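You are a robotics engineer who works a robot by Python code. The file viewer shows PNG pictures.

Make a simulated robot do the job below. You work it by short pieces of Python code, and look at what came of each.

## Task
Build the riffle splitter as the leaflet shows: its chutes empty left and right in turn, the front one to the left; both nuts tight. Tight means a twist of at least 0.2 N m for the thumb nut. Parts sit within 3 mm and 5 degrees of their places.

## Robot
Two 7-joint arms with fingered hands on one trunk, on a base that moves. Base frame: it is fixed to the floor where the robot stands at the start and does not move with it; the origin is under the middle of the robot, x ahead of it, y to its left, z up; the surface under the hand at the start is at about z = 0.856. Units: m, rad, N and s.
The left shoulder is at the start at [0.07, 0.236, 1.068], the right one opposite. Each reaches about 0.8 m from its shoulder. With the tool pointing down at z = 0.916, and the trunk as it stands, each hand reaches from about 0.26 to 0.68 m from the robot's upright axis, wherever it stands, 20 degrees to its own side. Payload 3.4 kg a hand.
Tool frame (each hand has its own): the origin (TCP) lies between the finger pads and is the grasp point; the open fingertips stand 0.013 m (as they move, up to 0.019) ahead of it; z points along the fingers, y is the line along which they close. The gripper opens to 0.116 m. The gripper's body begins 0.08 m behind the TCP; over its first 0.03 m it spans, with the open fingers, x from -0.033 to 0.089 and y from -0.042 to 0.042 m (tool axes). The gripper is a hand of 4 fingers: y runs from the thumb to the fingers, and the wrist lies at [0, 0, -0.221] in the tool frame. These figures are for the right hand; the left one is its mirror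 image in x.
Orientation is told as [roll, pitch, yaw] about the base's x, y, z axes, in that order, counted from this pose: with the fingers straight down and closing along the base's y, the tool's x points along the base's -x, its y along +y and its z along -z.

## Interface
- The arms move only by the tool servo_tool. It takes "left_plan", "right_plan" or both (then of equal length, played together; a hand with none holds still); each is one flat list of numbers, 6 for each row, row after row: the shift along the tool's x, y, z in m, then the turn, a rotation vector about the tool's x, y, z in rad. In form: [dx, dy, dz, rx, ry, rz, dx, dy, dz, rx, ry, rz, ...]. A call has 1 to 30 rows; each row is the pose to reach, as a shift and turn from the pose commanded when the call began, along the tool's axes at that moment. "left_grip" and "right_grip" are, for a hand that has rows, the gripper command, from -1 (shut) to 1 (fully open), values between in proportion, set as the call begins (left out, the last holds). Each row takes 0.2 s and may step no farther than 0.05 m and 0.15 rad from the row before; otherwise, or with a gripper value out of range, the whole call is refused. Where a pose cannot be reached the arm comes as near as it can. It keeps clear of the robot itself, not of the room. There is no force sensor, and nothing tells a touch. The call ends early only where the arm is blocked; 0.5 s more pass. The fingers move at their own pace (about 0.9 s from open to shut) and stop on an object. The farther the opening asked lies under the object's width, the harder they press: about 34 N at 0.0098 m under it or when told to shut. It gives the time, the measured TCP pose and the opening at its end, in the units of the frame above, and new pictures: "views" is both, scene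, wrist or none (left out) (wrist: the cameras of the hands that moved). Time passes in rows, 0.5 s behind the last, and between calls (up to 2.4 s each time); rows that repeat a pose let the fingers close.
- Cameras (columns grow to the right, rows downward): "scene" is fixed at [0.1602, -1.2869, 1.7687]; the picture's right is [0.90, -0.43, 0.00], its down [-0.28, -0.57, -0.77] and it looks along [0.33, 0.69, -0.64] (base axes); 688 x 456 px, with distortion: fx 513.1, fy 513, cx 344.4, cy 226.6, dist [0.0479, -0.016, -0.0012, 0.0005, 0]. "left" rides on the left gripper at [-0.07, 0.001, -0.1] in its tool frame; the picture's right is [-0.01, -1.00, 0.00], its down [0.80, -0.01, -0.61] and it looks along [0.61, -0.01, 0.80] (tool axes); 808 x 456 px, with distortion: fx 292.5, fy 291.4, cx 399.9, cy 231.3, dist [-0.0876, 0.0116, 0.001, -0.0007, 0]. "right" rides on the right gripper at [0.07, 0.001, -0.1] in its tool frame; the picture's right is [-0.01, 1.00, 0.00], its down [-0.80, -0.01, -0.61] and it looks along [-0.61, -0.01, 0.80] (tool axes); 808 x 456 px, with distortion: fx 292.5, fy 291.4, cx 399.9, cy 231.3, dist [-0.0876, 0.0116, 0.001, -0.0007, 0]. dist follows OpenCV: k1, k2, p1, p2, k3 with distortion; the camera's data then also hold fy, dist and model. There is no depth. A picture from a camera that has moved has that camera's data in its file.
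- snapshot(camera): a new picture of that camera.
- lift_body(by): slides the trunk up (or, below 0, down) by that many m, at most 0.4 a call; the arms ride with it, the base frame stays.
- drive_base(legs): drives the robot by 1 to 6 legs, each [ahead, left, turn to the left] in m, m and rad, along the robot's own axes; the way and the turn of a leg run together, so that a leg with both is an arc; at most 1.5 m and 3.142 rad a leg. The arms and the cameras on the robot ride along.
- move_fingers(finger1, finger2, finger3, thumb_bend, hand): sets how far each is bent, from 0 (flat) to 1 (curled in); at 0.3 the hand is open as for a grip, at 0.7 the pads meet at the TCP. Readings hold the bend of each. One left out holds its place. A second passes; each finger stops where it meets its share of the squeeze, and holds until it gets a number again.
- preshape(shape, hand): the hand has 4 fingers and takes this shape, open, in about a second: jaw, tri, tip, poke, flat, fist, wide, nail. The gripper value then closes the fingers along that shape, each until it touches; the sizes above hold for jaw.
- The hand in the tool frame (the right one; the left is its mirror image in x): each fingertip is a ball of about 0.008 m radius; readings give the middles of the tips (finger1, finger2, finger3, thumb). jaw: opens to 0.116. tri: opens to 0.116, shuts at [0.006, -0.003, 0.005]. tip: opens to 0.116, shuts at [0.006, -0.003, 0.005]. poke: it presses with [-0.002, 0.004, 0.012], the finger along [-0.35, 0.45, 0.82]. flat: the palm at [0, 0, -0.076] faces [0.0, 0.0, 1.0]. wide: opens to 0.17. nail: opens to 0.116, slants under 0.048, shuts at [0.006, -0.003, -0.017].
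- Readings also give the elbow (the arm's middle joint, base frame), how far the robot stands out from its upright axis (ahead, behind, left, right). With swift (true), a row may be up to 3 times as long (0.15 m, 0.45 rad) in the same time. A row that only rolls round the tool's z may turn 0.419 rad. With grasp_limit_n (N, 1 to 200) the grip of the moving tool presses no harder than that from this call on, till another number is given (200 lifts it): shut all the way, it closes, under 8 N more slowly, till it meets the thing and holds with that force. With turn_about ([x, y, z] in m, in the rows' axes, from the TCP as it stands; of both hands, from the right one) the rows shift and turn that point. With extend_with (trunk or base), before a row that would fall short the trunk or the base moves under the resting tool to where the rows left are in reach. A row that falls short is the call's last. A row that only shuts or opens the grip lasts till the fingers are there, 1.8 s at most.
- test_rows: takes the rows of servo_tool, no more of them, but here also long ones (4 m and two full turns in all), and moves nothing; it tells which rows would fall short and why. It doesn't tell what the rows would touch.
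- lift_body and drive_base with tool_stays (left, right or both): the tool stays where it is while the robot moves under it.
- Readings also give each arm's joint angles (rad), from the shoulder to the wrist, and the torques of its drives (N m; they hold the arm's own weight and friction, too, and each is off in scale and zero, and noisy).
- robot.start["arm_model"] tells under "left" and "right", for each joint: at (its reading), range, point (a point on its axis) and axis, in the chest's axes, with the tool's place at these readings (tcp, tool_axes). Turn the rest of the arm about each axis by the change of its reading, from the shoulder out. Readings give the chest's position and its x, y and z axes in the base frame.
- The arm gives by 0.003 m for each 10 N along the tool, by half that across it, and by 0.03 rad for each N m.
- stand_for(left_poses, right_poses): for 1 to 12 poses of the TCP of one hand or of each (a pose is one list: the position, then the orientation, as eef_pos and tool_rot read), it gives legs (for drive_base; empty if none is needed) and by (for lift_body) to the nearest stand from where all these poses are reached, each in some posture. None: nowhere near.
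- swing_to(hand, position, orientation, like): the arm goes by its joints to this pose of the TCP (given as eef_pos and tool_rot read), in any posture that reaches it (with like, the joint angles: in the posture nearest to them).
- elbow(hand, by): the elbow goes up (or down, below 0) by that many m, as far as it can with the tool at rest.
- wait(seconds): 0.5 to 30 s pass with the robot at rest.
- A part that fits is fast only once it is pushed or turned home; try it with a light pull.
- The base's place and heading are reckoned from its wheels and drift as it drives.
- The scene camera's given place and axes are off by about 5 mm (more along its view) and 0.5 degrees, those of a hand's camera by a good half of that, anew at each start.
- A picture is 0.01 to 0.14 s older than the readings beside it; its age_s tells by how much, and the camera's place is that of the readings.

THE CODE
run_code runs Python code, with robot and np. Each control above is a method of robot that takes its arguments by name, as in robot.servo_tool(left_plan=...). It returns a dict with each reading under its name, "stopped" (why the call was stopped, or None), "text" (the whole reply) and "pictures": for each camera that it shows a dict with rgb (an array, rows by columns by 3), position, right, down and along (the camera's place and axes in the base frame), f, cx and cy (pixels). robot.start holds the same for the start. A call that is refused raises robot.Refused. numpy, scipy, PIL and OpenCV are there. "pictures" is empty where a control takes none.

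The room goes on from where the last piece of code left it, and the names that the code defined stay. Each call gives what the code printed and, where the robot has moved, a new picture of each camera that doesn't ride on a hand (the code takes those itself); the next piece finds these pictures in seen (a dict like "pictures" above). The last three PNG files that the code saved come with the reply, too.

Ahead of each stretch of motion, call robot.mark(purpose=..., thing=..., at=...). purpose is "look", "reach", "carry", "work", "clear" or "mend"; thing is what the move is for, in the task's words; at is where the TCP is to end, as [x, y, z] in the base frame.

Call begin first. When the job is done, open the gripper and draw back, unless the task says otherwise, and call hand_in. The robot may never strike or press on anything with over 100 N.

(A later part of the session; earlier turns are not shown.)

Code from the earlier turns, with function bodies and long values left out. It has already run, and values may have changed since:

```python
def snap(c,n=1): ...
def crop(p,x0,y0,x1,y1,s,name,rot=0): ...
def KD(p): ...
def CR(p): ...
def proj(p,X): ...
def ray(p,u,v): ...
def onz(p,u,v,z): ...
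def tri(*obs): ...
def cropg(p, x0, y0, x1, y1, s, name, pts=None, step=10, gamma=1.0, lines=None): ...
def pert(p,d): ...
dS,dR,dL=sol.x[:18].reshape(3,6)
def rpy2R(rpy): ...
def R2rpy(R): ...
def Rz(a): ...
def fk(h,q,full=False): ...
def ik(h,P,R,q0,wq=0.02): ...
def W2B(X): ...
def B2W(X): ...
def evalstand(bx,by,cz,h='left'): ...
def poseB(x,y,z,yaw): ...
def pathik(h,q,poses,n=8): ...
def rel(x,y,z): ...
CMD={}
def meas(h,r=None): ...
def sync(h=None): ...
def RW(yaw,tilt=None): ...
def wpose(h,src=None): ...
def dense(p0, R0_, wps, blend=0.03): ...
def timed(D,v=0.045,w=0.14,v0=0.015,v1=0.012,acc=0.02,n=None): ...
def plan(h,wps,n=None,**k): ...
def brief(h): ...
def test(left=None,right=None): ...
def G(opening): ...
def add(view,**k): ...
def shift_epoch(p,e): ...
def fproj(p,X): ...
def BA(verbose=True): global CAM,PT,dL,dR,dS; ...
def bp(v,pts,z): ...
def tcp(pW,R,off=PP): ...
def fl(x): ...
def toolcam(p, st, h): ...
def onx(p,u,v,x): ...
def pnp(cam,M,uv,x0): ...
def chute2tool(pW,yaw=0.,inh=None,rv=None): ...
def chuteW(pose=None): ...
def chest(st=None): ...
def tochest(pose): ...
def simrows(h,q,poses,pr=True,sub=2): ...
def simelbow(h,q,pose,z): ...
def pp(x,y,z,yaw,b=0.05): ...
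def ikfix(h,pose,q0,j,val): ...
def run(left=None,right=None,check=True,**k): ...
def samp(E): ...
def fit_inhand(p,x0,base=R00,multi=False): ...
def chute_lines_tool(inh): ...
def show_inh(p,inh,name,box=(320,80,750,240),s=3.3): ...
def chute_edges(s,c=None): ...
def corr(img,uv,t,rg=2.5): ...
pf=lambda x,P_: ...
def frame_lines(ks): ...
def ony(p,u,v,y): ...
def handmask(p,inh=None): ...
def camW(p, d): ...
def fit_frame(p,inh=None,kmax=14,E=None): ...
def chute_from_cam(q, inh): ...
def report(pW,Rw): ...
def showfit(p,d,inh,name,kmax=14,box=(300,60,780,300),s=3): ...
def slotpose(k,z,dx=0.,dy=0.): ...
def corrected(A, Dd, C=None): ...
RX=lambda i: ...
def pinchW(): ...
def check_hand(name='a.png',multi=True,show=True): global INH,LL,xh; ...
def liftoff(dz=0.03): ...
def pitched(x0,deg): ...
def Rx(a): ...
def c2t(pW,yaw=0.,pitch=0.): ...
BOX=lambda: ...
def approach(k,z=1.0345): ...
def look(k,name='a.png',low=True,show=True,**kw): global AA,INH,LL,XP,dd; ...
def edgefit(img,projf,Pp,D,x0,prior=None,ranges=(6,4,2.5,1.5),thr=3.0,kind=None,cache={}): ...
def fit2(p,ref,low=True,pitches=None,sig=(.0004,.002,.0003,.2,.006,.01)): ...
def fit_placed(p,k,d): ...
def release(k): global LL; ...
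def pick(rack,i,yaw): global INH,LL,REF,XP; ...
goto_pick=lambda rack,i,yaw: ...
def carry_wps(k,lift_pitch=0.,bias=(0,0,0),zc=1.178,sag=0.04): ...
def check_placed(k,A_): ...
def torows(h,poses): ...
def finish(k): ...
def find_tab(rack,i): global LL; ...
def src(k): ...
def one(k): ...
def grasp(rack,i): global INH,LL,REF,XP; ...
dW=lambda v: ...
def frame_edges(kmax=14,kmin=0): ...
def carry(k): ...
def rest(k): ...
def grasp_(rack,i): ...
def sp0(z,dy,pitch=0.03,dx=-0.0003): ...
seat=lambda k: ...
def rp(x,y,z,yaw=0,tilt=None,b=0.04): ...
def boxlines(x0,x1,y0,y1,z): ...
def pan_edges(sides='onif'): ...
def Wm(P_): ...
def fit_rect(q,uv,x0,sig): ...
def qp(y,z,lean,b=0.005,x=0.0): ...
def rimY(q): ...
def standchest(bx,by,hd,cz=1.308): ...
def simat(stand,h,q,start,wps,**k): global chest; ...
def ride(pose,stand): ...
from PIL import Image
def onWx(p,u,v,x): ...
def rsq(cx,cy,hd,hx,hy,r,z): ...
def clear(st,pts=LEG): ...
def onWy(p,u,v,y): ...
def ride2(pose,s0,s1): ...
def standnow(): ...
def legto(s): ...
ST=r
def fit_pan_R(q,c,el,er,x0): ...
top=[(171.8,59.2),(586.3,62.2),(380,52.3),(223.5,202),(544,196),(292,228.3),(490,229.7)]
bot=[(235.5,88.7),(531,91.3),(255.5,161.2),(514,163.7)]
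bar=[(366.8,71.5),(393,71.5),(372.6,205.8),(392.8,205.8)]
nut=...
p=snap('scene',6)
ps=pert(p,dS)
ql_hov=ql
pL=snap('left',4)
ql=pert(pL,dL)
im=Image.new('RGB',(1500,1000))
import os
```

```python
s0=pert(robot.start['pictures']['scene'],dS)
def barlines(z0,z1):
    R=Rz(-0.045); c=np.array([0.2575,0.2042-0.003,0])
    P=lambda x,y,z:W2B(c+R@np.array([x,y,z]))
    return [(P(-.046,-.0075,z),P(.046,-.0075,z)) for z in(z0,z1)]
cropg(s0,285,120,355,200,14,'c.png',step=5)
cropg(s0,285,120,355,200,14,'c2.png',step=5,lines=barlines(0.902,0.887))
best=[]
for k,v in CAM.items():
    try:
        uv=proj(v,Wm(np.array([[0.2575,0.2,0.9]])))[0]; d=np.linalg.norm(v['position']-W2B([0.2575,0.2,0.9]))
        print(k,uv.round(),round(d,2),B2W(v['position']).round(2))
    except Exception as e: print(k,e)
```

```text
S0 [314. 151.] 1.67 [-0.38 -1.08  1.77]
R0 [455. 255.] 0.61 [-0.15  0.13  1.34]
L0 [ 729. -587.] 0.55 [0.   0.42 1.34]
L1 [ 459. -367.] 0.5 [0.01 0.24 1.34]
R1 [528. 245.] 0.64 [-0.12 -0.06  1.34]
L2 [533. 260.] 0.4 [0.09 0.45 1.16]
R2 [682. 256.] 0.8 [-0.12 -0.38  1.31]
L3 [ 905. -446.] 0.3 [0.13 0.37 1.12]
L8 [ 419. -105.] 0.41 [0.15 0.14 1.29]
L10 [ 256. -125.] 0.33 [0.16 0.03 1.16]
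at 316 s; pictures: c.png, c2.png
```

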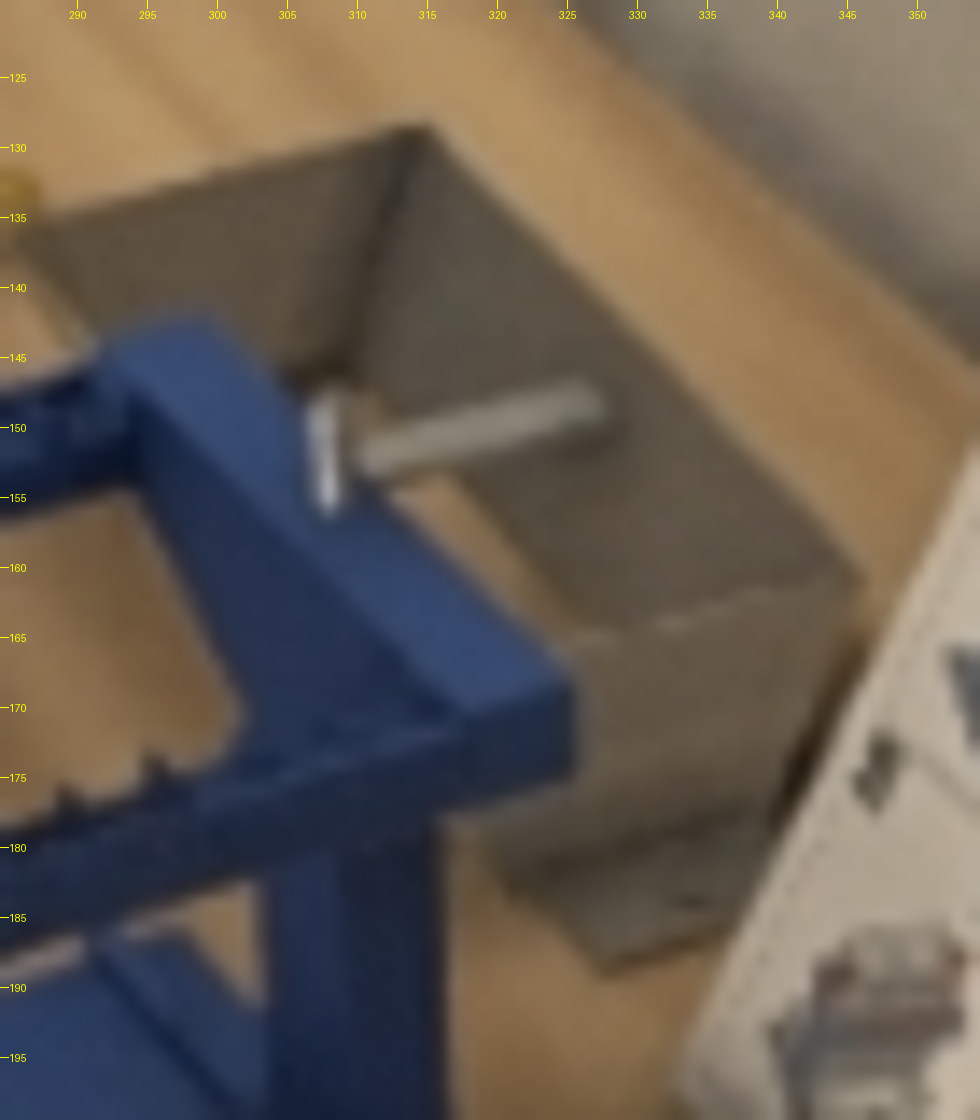

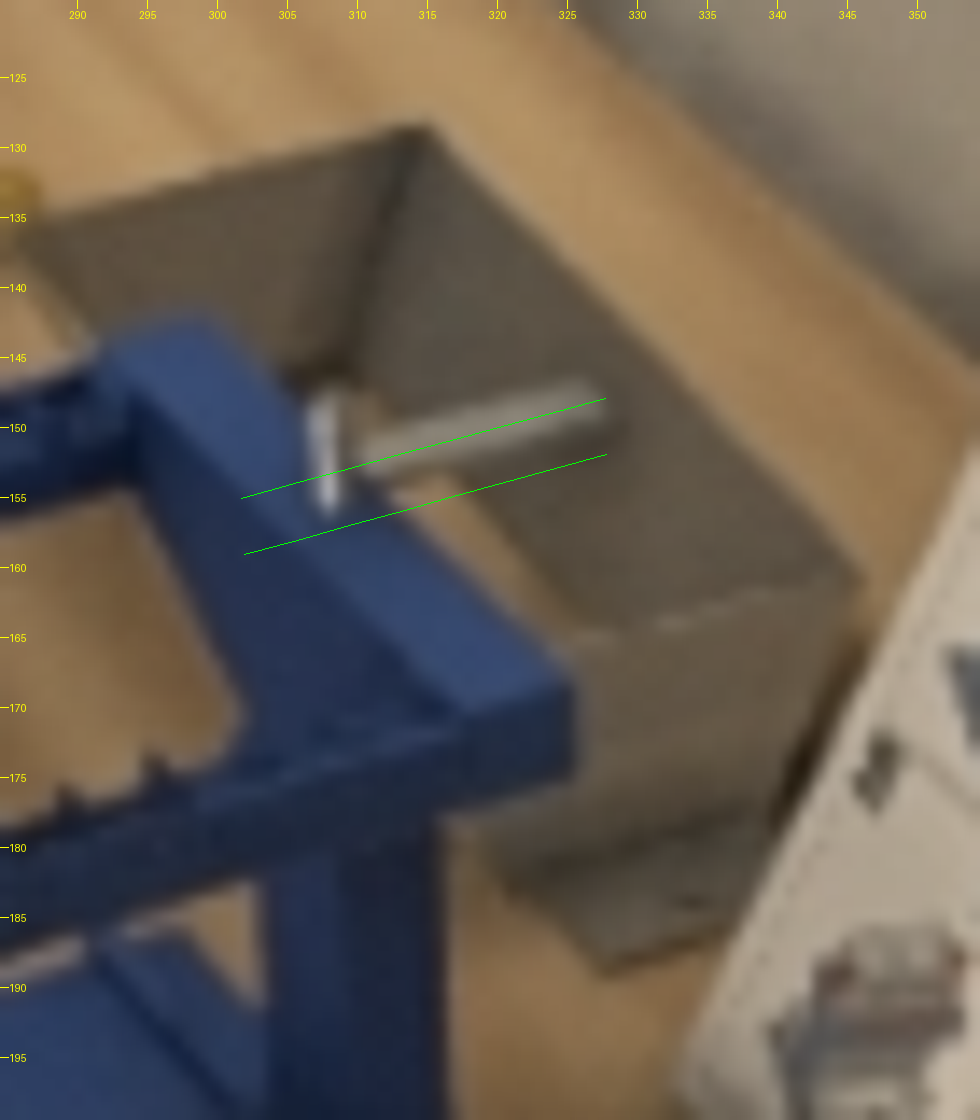

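```python
C=(CMD['left'][0]+dW([-0.003,0.0005,0.003]),CMD['left'][1])
r=run(left=[C],left_grip=-1)
print(ST['left_fingertips'])
pL=snap('left',3); ql_g=pert(pL,dL); ST_g=ST
cropg(ql_g,0,0,808,456,2,'l.png',step=50,gamma=0.8)
```

```text
t=316.9 left W [0.2578 0.2052 0.9011] [ 0.002 -0.001 -0.052] err [ 3.3 -0.5  0.1] open 0.0203 q [1.374, 0.545, -1.895, 0.915, -1.445, 1.129, -1.145] stopped None
[[-0.019, 0.0189, 0.0038], [0.0189, 0.0166, 0.0052], [0.0193, -0.0173, 0.0052], [-0.0193, -0.0187, 0.0034]]
at 317 s; pictures: scene, l.png
```

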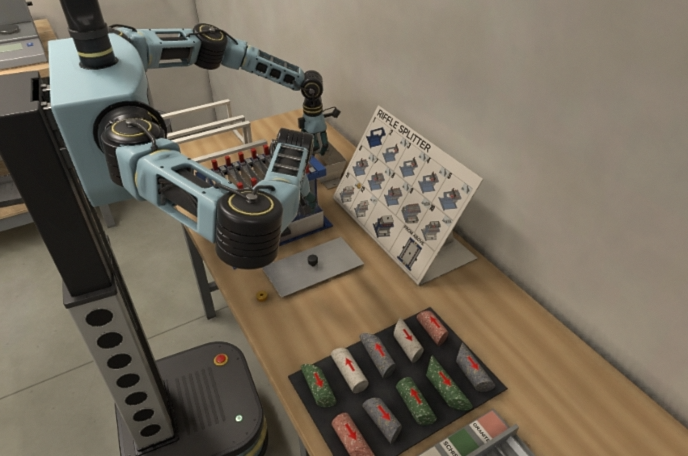

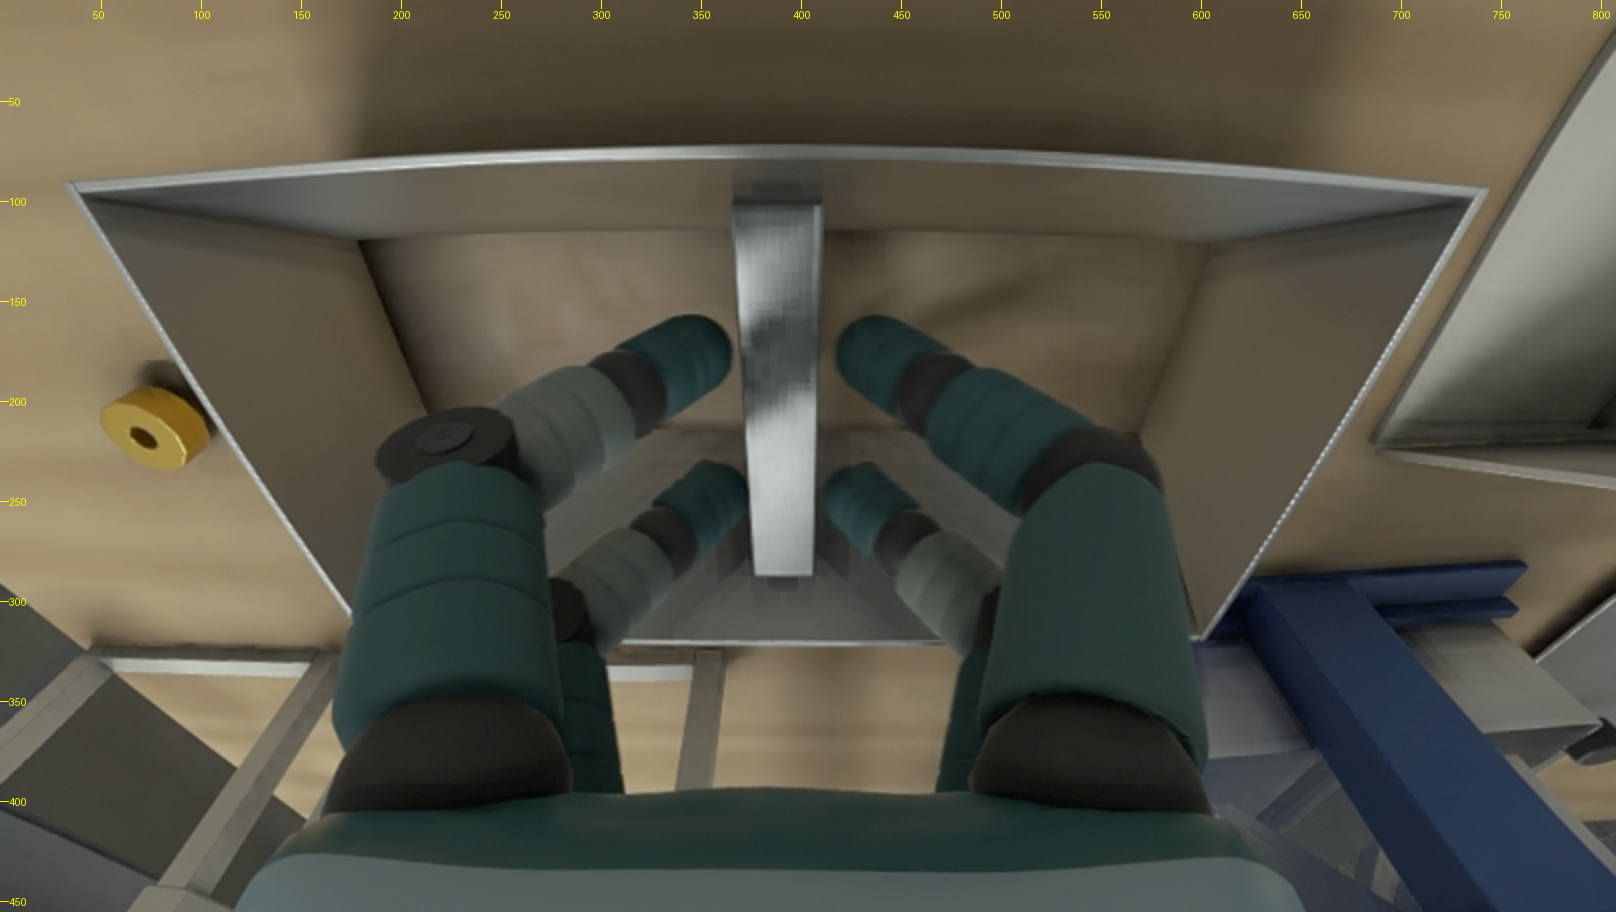

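```python
robot.mark(purpose='carry',thing='hopper',at=list(map(float,W2B([0,0,1.073]))))
p0=B2W(CMD['left'][0])
wL=[rp(p0[0],p0[1],0.93,-0.047,b=0.01),rp(0.25,0.205,1.125,0.0,b=0.05),rp(0.12,0.10,1.135,0.8,b=0.06),rp(0.0,0.003,1.115,np.pi/2)]
pl=[CMD['left']]+plan('left',wL,v0=0.005,acc=0.012); print(len(pl))
simrows('left',ST['left_joint angles'],pl)
for pose in pl[::2]:
    cs=np.array([B2W(pose[0]+pose[1]@np.array(v)) for v in [(.028,.151,.046),(-.028,.151,.046),(.028,-.151,.046),(-.028,-.151,.046),(.059,.114,-.012),(-.059,-.114,-.012),(.059,-.114,-.012),(-.059,.114,-.012)]])
    print(cs.min(0).round(3),cs.max(0).round(3))
```

```text
20
[ 1.96  0.53 -1.84  2.13 -1.31  1.35  1.63] maxerr 0.0 0.0 elbow [0.3  0.35 0.09]
[0.19  0.054 0.855] [0.319 0.358 0.913]
[0.19  0.054 0.886] [0.319 0.358 0.944]
[0.191 0.054 0.96 ] [0.315 0.357 1.018]
[0.19  0.053 1.045] [0.309 0.355 1.103]
[0.125 0.02  1.082] [0.295 0.326 1.14 ]
[ 0.06  -0.008  1.085] [0.274 0.283 1.143]
[-0.002 -0.024  1.086] [0.25  0.23  1.144]
[-0.063 -0.039  1.083] [0.227 0.177 1.141]
[-0.113 -0.051  1.076] [0.194 0.122 1.134]
[-0.144 -0.055  1.07 ] [0.16  0.075 1.128]
at 317 s; pictures: none, as the robot has not moved
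```

```python
pL=snap('left',3); ql_g=pert(pL,dL); ST_g=ST
r=run(left=pl[1:])
print(ST['left_fingertips'])
pL=snap('left',5); ql=pert(pL,dL)
L=boxlines(-0.1505,0.1505,-0.075,0.081,1.027)
cropg(ql,0,0,808,456,2,'l.png',step=50,gamma=0.8,lines=L)
pR=snap('right',4); q=pert(pR,dR)
cropg(q,0,0,808,456,2,'r.png',step=50,gamma=0.8,pts=Wm(np.array([[0.1405,0.003,1.049],[-0.1405,0.003,1.049]])))
p=snap('scene',6); ps=pert(p,dS)
cropg(ps,180,90,360,240,8,'c.png',step=10,gamma=0.8)
```

```text
t=321.8 left W [0.0006 0.0023 1.1153] [-0.001  0.001  1.57 ] err [ 0.6 -0.7  0.3] open 0.0 q [2.005, 0.52, -1.869, 2.128, -1.286, 1.316, 1.62] stopped None
[[-0.0193, 0.0047, 0.0032], [0.0192, 0.0037, 0.0039], [0.0188, -0.0043, 0.0048], [-0.0187, -0.0042, 0.003]]
at 322 s; pictures: scene, l.png, r.png, c.png
```

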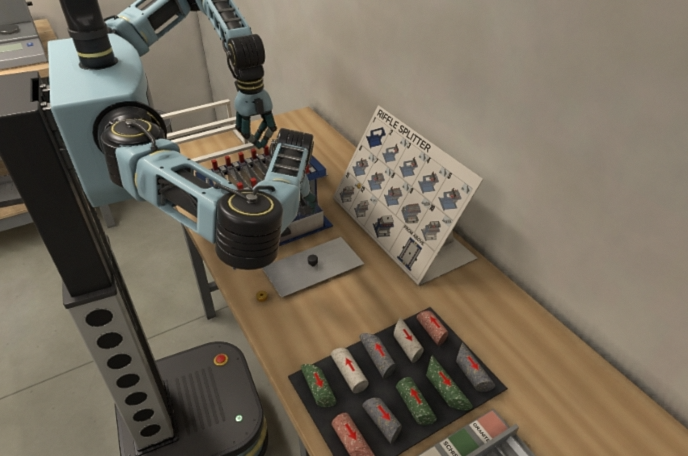

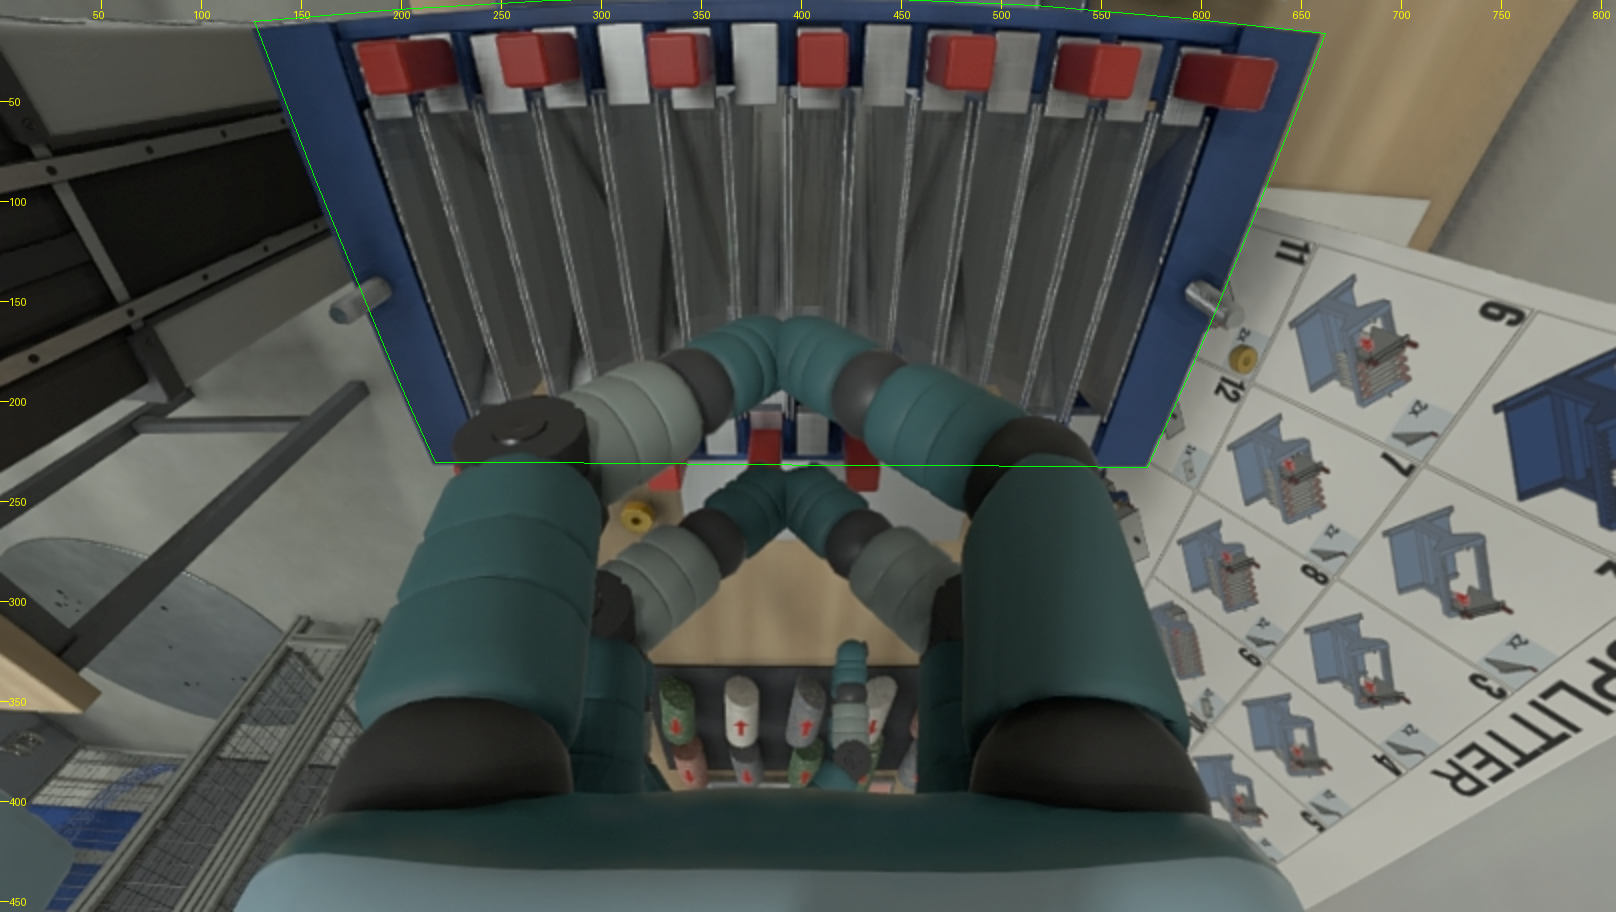

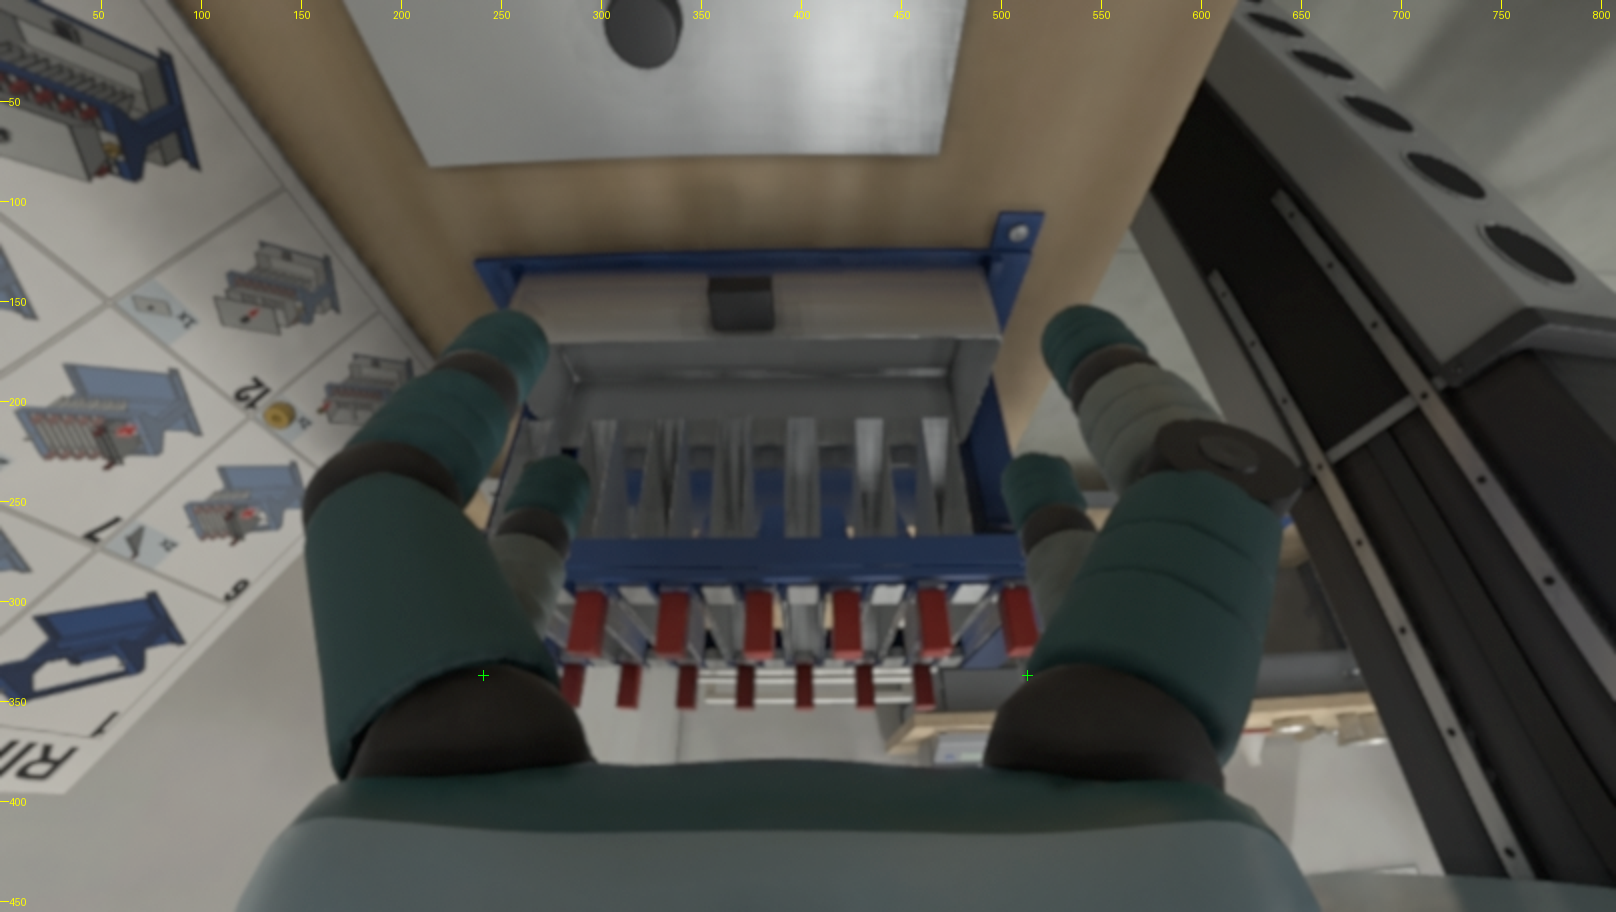

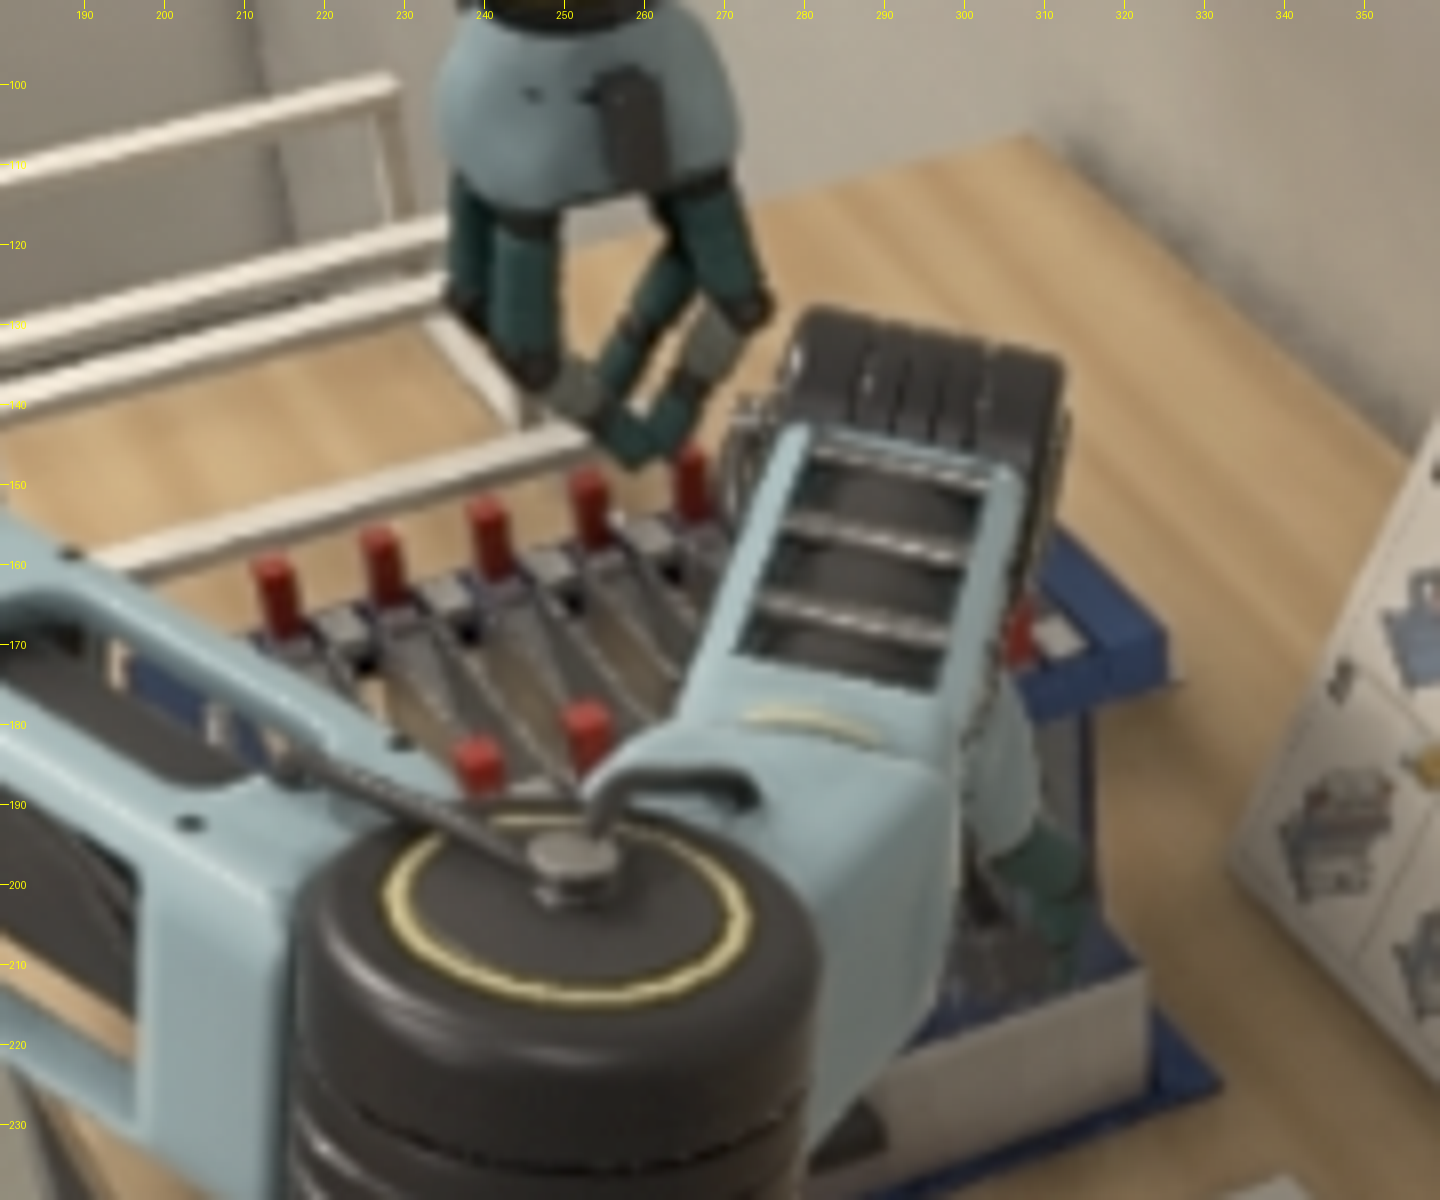

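```python
cropg(ql_g,0,0,808,456,2,'l.png',step=50,gamma=0.8)
p=snap('scene',6); ps=pert(p,dS)
cropg(ps,0,0,688,456,2.3,'c.png',step=50,gamma=0.8)
print(ST_g['left_opening'],ST_g['left_fingertips'])
print(ST['text'])
```

```text
0.0203 [[-0.019, 0.0189, 0.0038], [0.0189, 0.0166, 0.0052], [0.0193, -0.0173, 0.0052], [-0.0193, -0.0187, 0.0034]]
time: 321.8
left_eef_pos: [0.4387, -0.1718, 1.1153]
left_tool_rot: [-0.001, 0.001, 1.663]
left_opening: 0.0
left_shape: tip
left_bend: [0.71, 0.72, 0.72, 0.73]
left_fingertips: [[-0.0193, 0.0047, 0.0032], [0.0192, 0.0037, 0.0039], [0.0188, -0.0043, 0.0048], [-0.0187, -0.0042, 0.003]]
left_joint angles: [2.005, 0.52, -1.869, 2.128, -1.286, 1.316, 1.62]
left_joint torques: [9.62, 0.13, 5.13, -1.84, -0.07, 0.09, 0.04]
left_elbow: [0.3947, 0.1236, 1.4065]
right_eef_pos: [0.4309, -0.3767, 1.0392]
right_tool_rot: [-0.001, -0.352, 1.662]
right_opening: 0.1005
right_shape: jaw
right_bend: [0.35, 0.36, 0.36, 0.35]
right_fingertips: [[0.0191, 0.0585, 0.0046], [-0.0188, 0.0571, 0.0052], [-0.0184, -0.0563, 0.0054], [0.017, -0.0582, 0.0048]]
right_joint angles: [1.48, 1.218, -1.695, 2.316, -1.538, 1.147, 0.951]
right_joint torques: [6.82, 0.77, 5.84, 0.92, 0.16, -0.12, -0.06]
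right_elbow: [0.2729, -0.7072, 1.2942]
left joints allow a turn about the tool's z of: [4.538, -2.094]
trunk travel left (down, up): [-0.814, 0.126]
robot x, y, heading: [0.0883, -0.2209, -0.012]
stands out: [0.417, 0.263, 0.413, 0.547]
chest position: [0.0935, -0.2224, 1.3066]
chest axes: [[0.9999, -0.0129, -0.0024], [0.0129, 0.9999, 0.0005], [0.0023, -0.0005, 1.0]]
at 322 s; pictures: l.png, c.png
```

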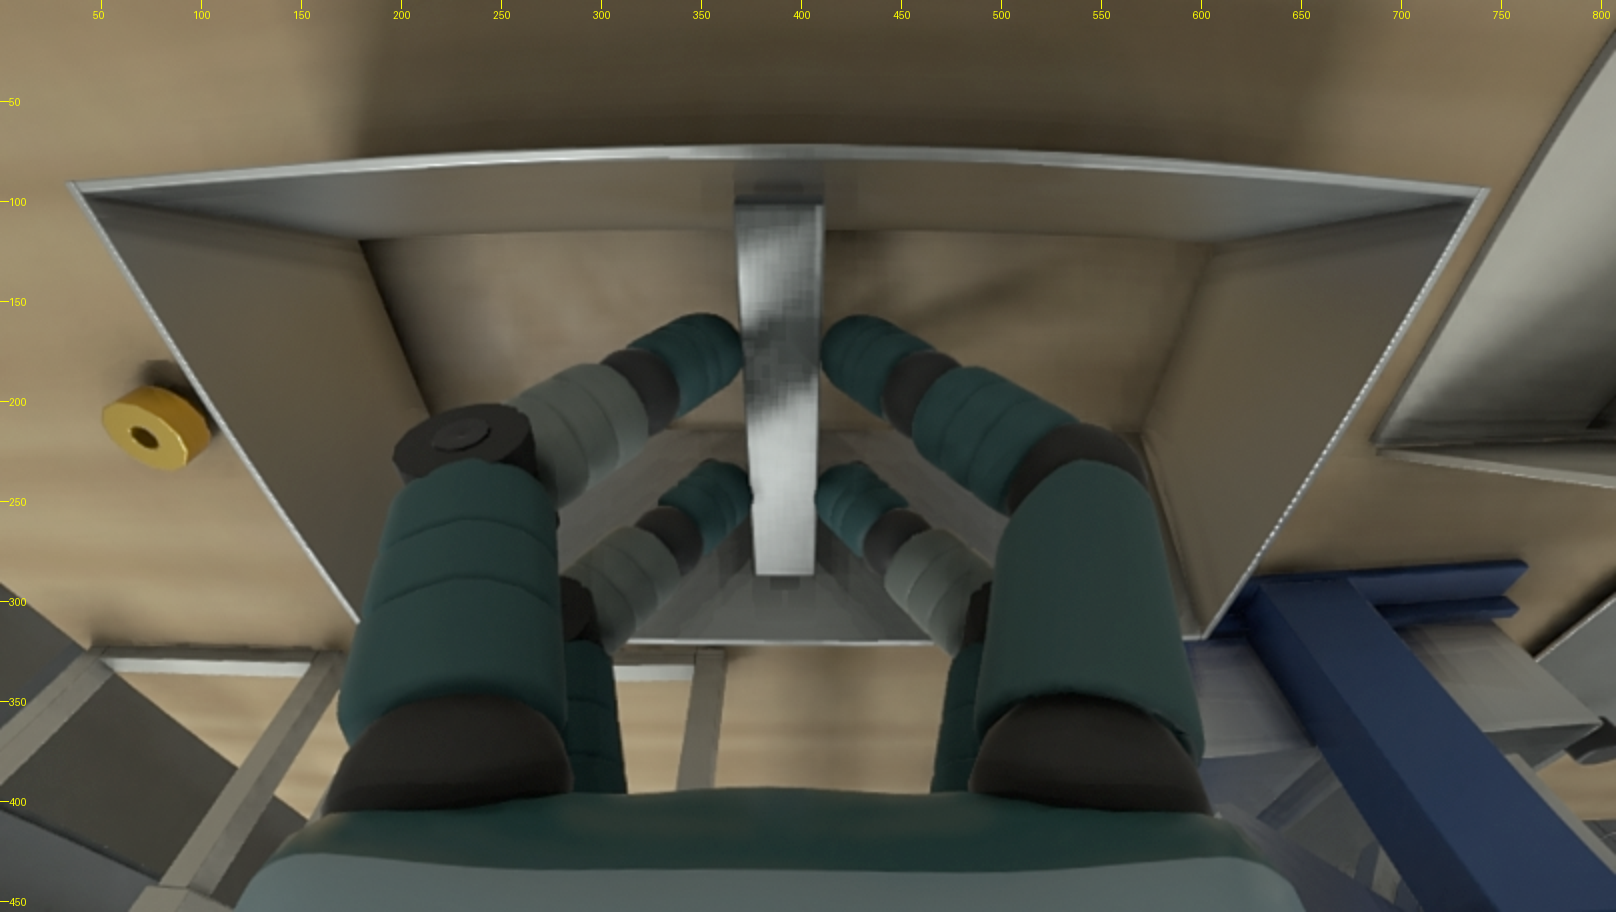

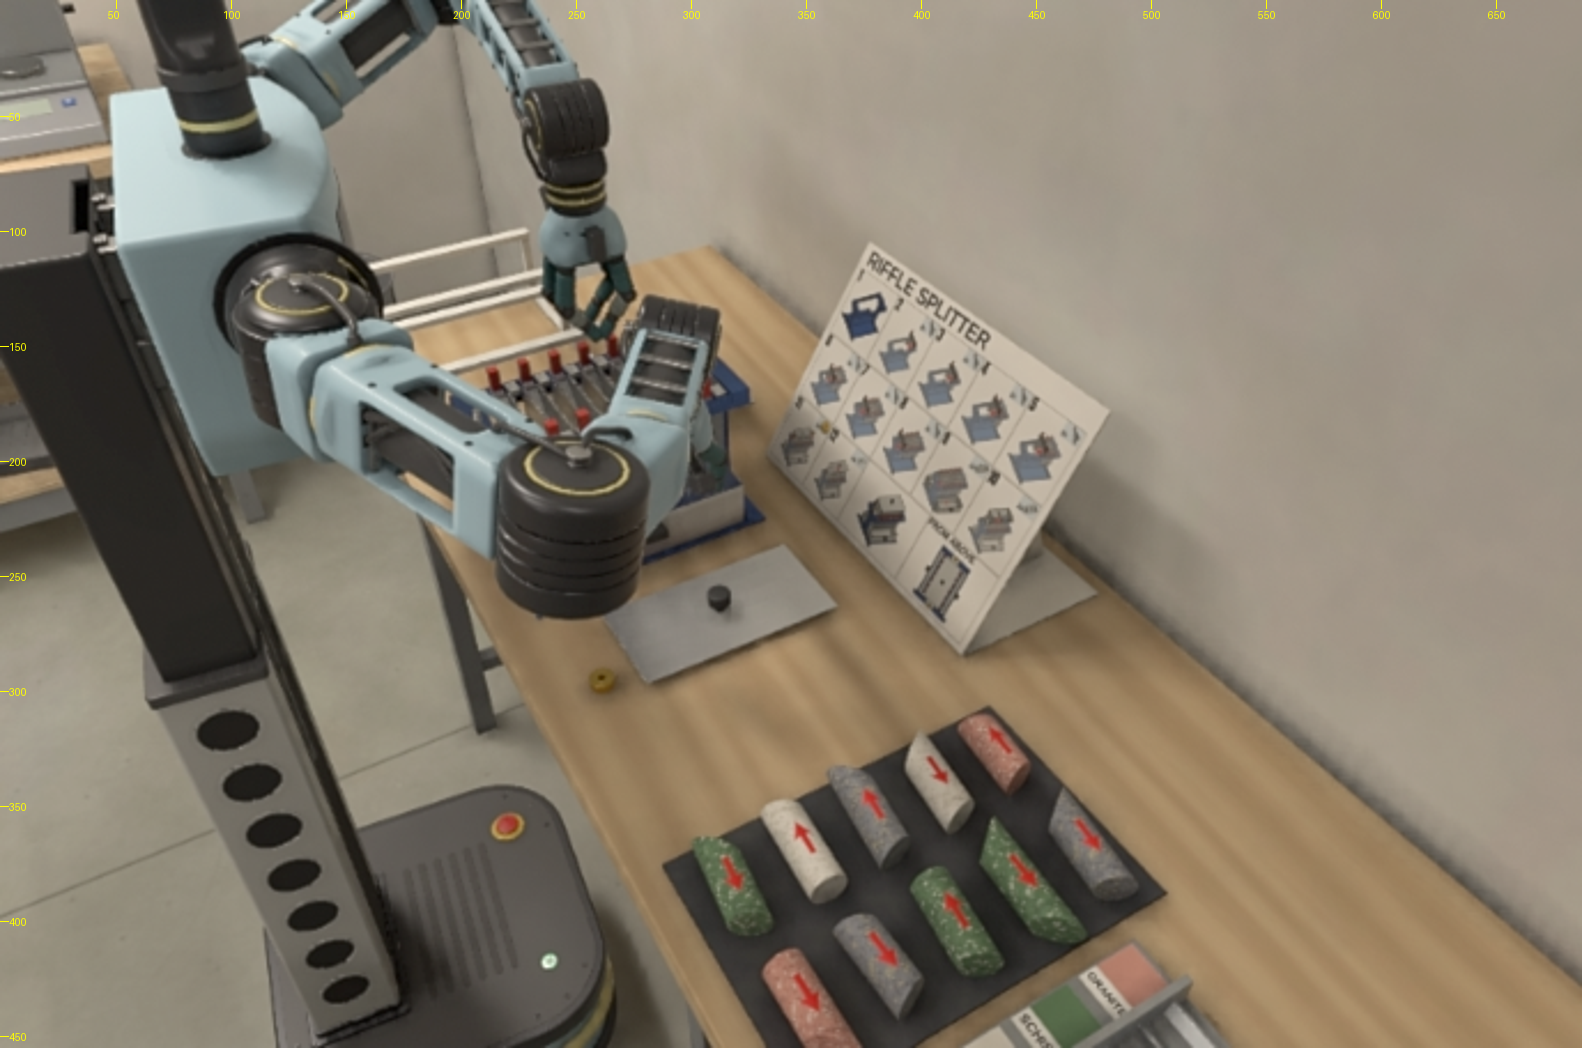

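```python
ql_frame=ql; ST_frame=ST
robot.mark(purpose='mend',thing='hopper',at=list(map(float,W2B([0.18,0.20,1.11]))))
r=run(left=plan('left',[rp(0.10,0.11,1.135,0.75,b=0.06),rp(0.18,0.20,1.11,0.0)]),left_grip=G(0.04))
pL=snap('left',4); ql=pert(pL,dL)
cropg(ql,0,0,808,456,2,'l.png',step=50,gamma=0.8)
```

```text
t=325.0 left W [0.1814 0.1997 1.1081] [-0.001  0.    -0.   ] err [ 1.4 -0.3 -1.9] open 0.039 q [1.845, 0.925, -1.861, 1.641, -1.412, 1.489, -0.78] stopped None
at 325 s; pictures: scene, l.png
```

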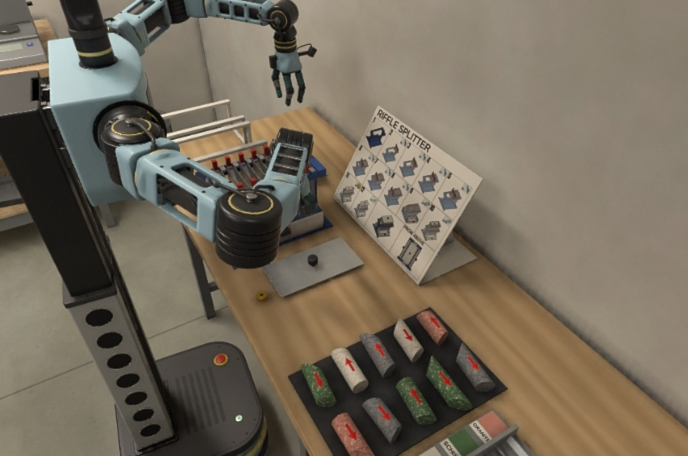

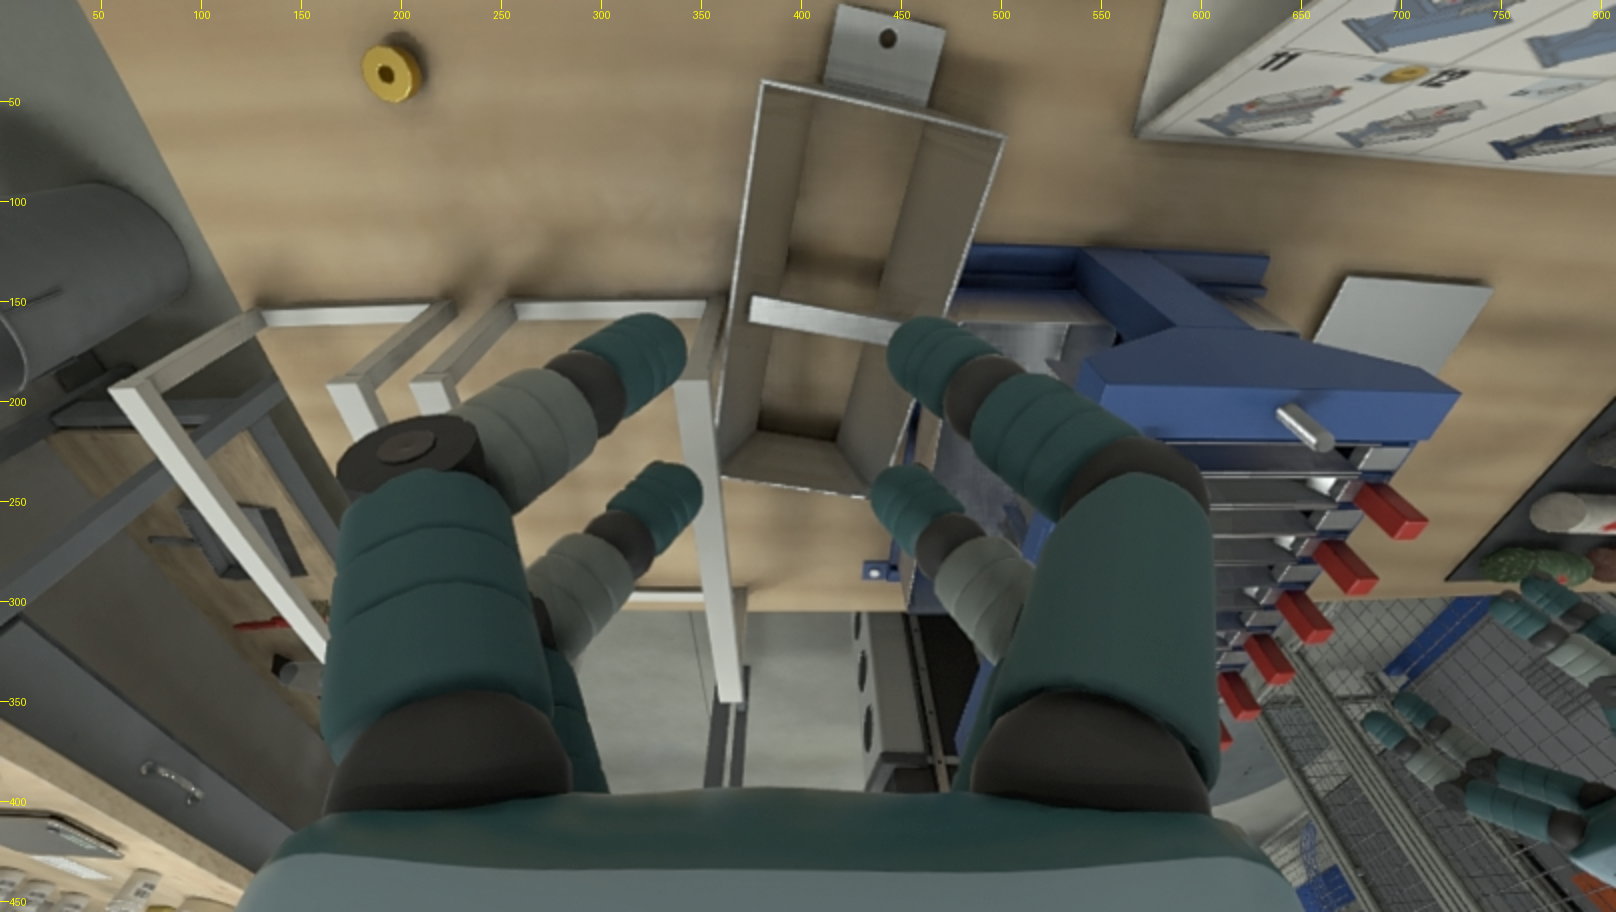

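```python
pL=snap('left',6); ql=pert(pL,dL); ql_h2=ql
cropg(ql,330,0,530,140,7,'l.png',step=10,gamma=0.8)
cropg(ql,330,130,530,310,7,'l2.png',step=10,gamma=0.8)
print('nut2',bp(ql,[(193,37.3)],0.872))
print('rackA rail end',bp(ql,[(337,190),(353,190),(359,351),(371.5,351)],0.963))
print('rackB',bp(ql,[(54,192),(68,194),(163,191),(179,192),(205,190),(221,190)],0.963))
```

```text
nut2 [[0.2413 0.4059 0.872 ]]
rackA rail end [[ 0.1116  0.254   0.963 ]
 [ 0.1116  0.2385  0.963 ]
 [-0.1803  0.2552  0.963 ]
 [-0.1798  0.2352  0.963 ]]
rackB [[0.1125 0.5676 0.963 ]
 [0.1097 0.5514 0.963 ]
 [0.1115 0.4345 0.963 ]
 [0.1101 0.4172 0.963 ]
 [0.1121 0.3879 0.963 ]
 [0.1119 0.3709 0.963 ]]
at 325 s; pictures: l.png, l2.png
```

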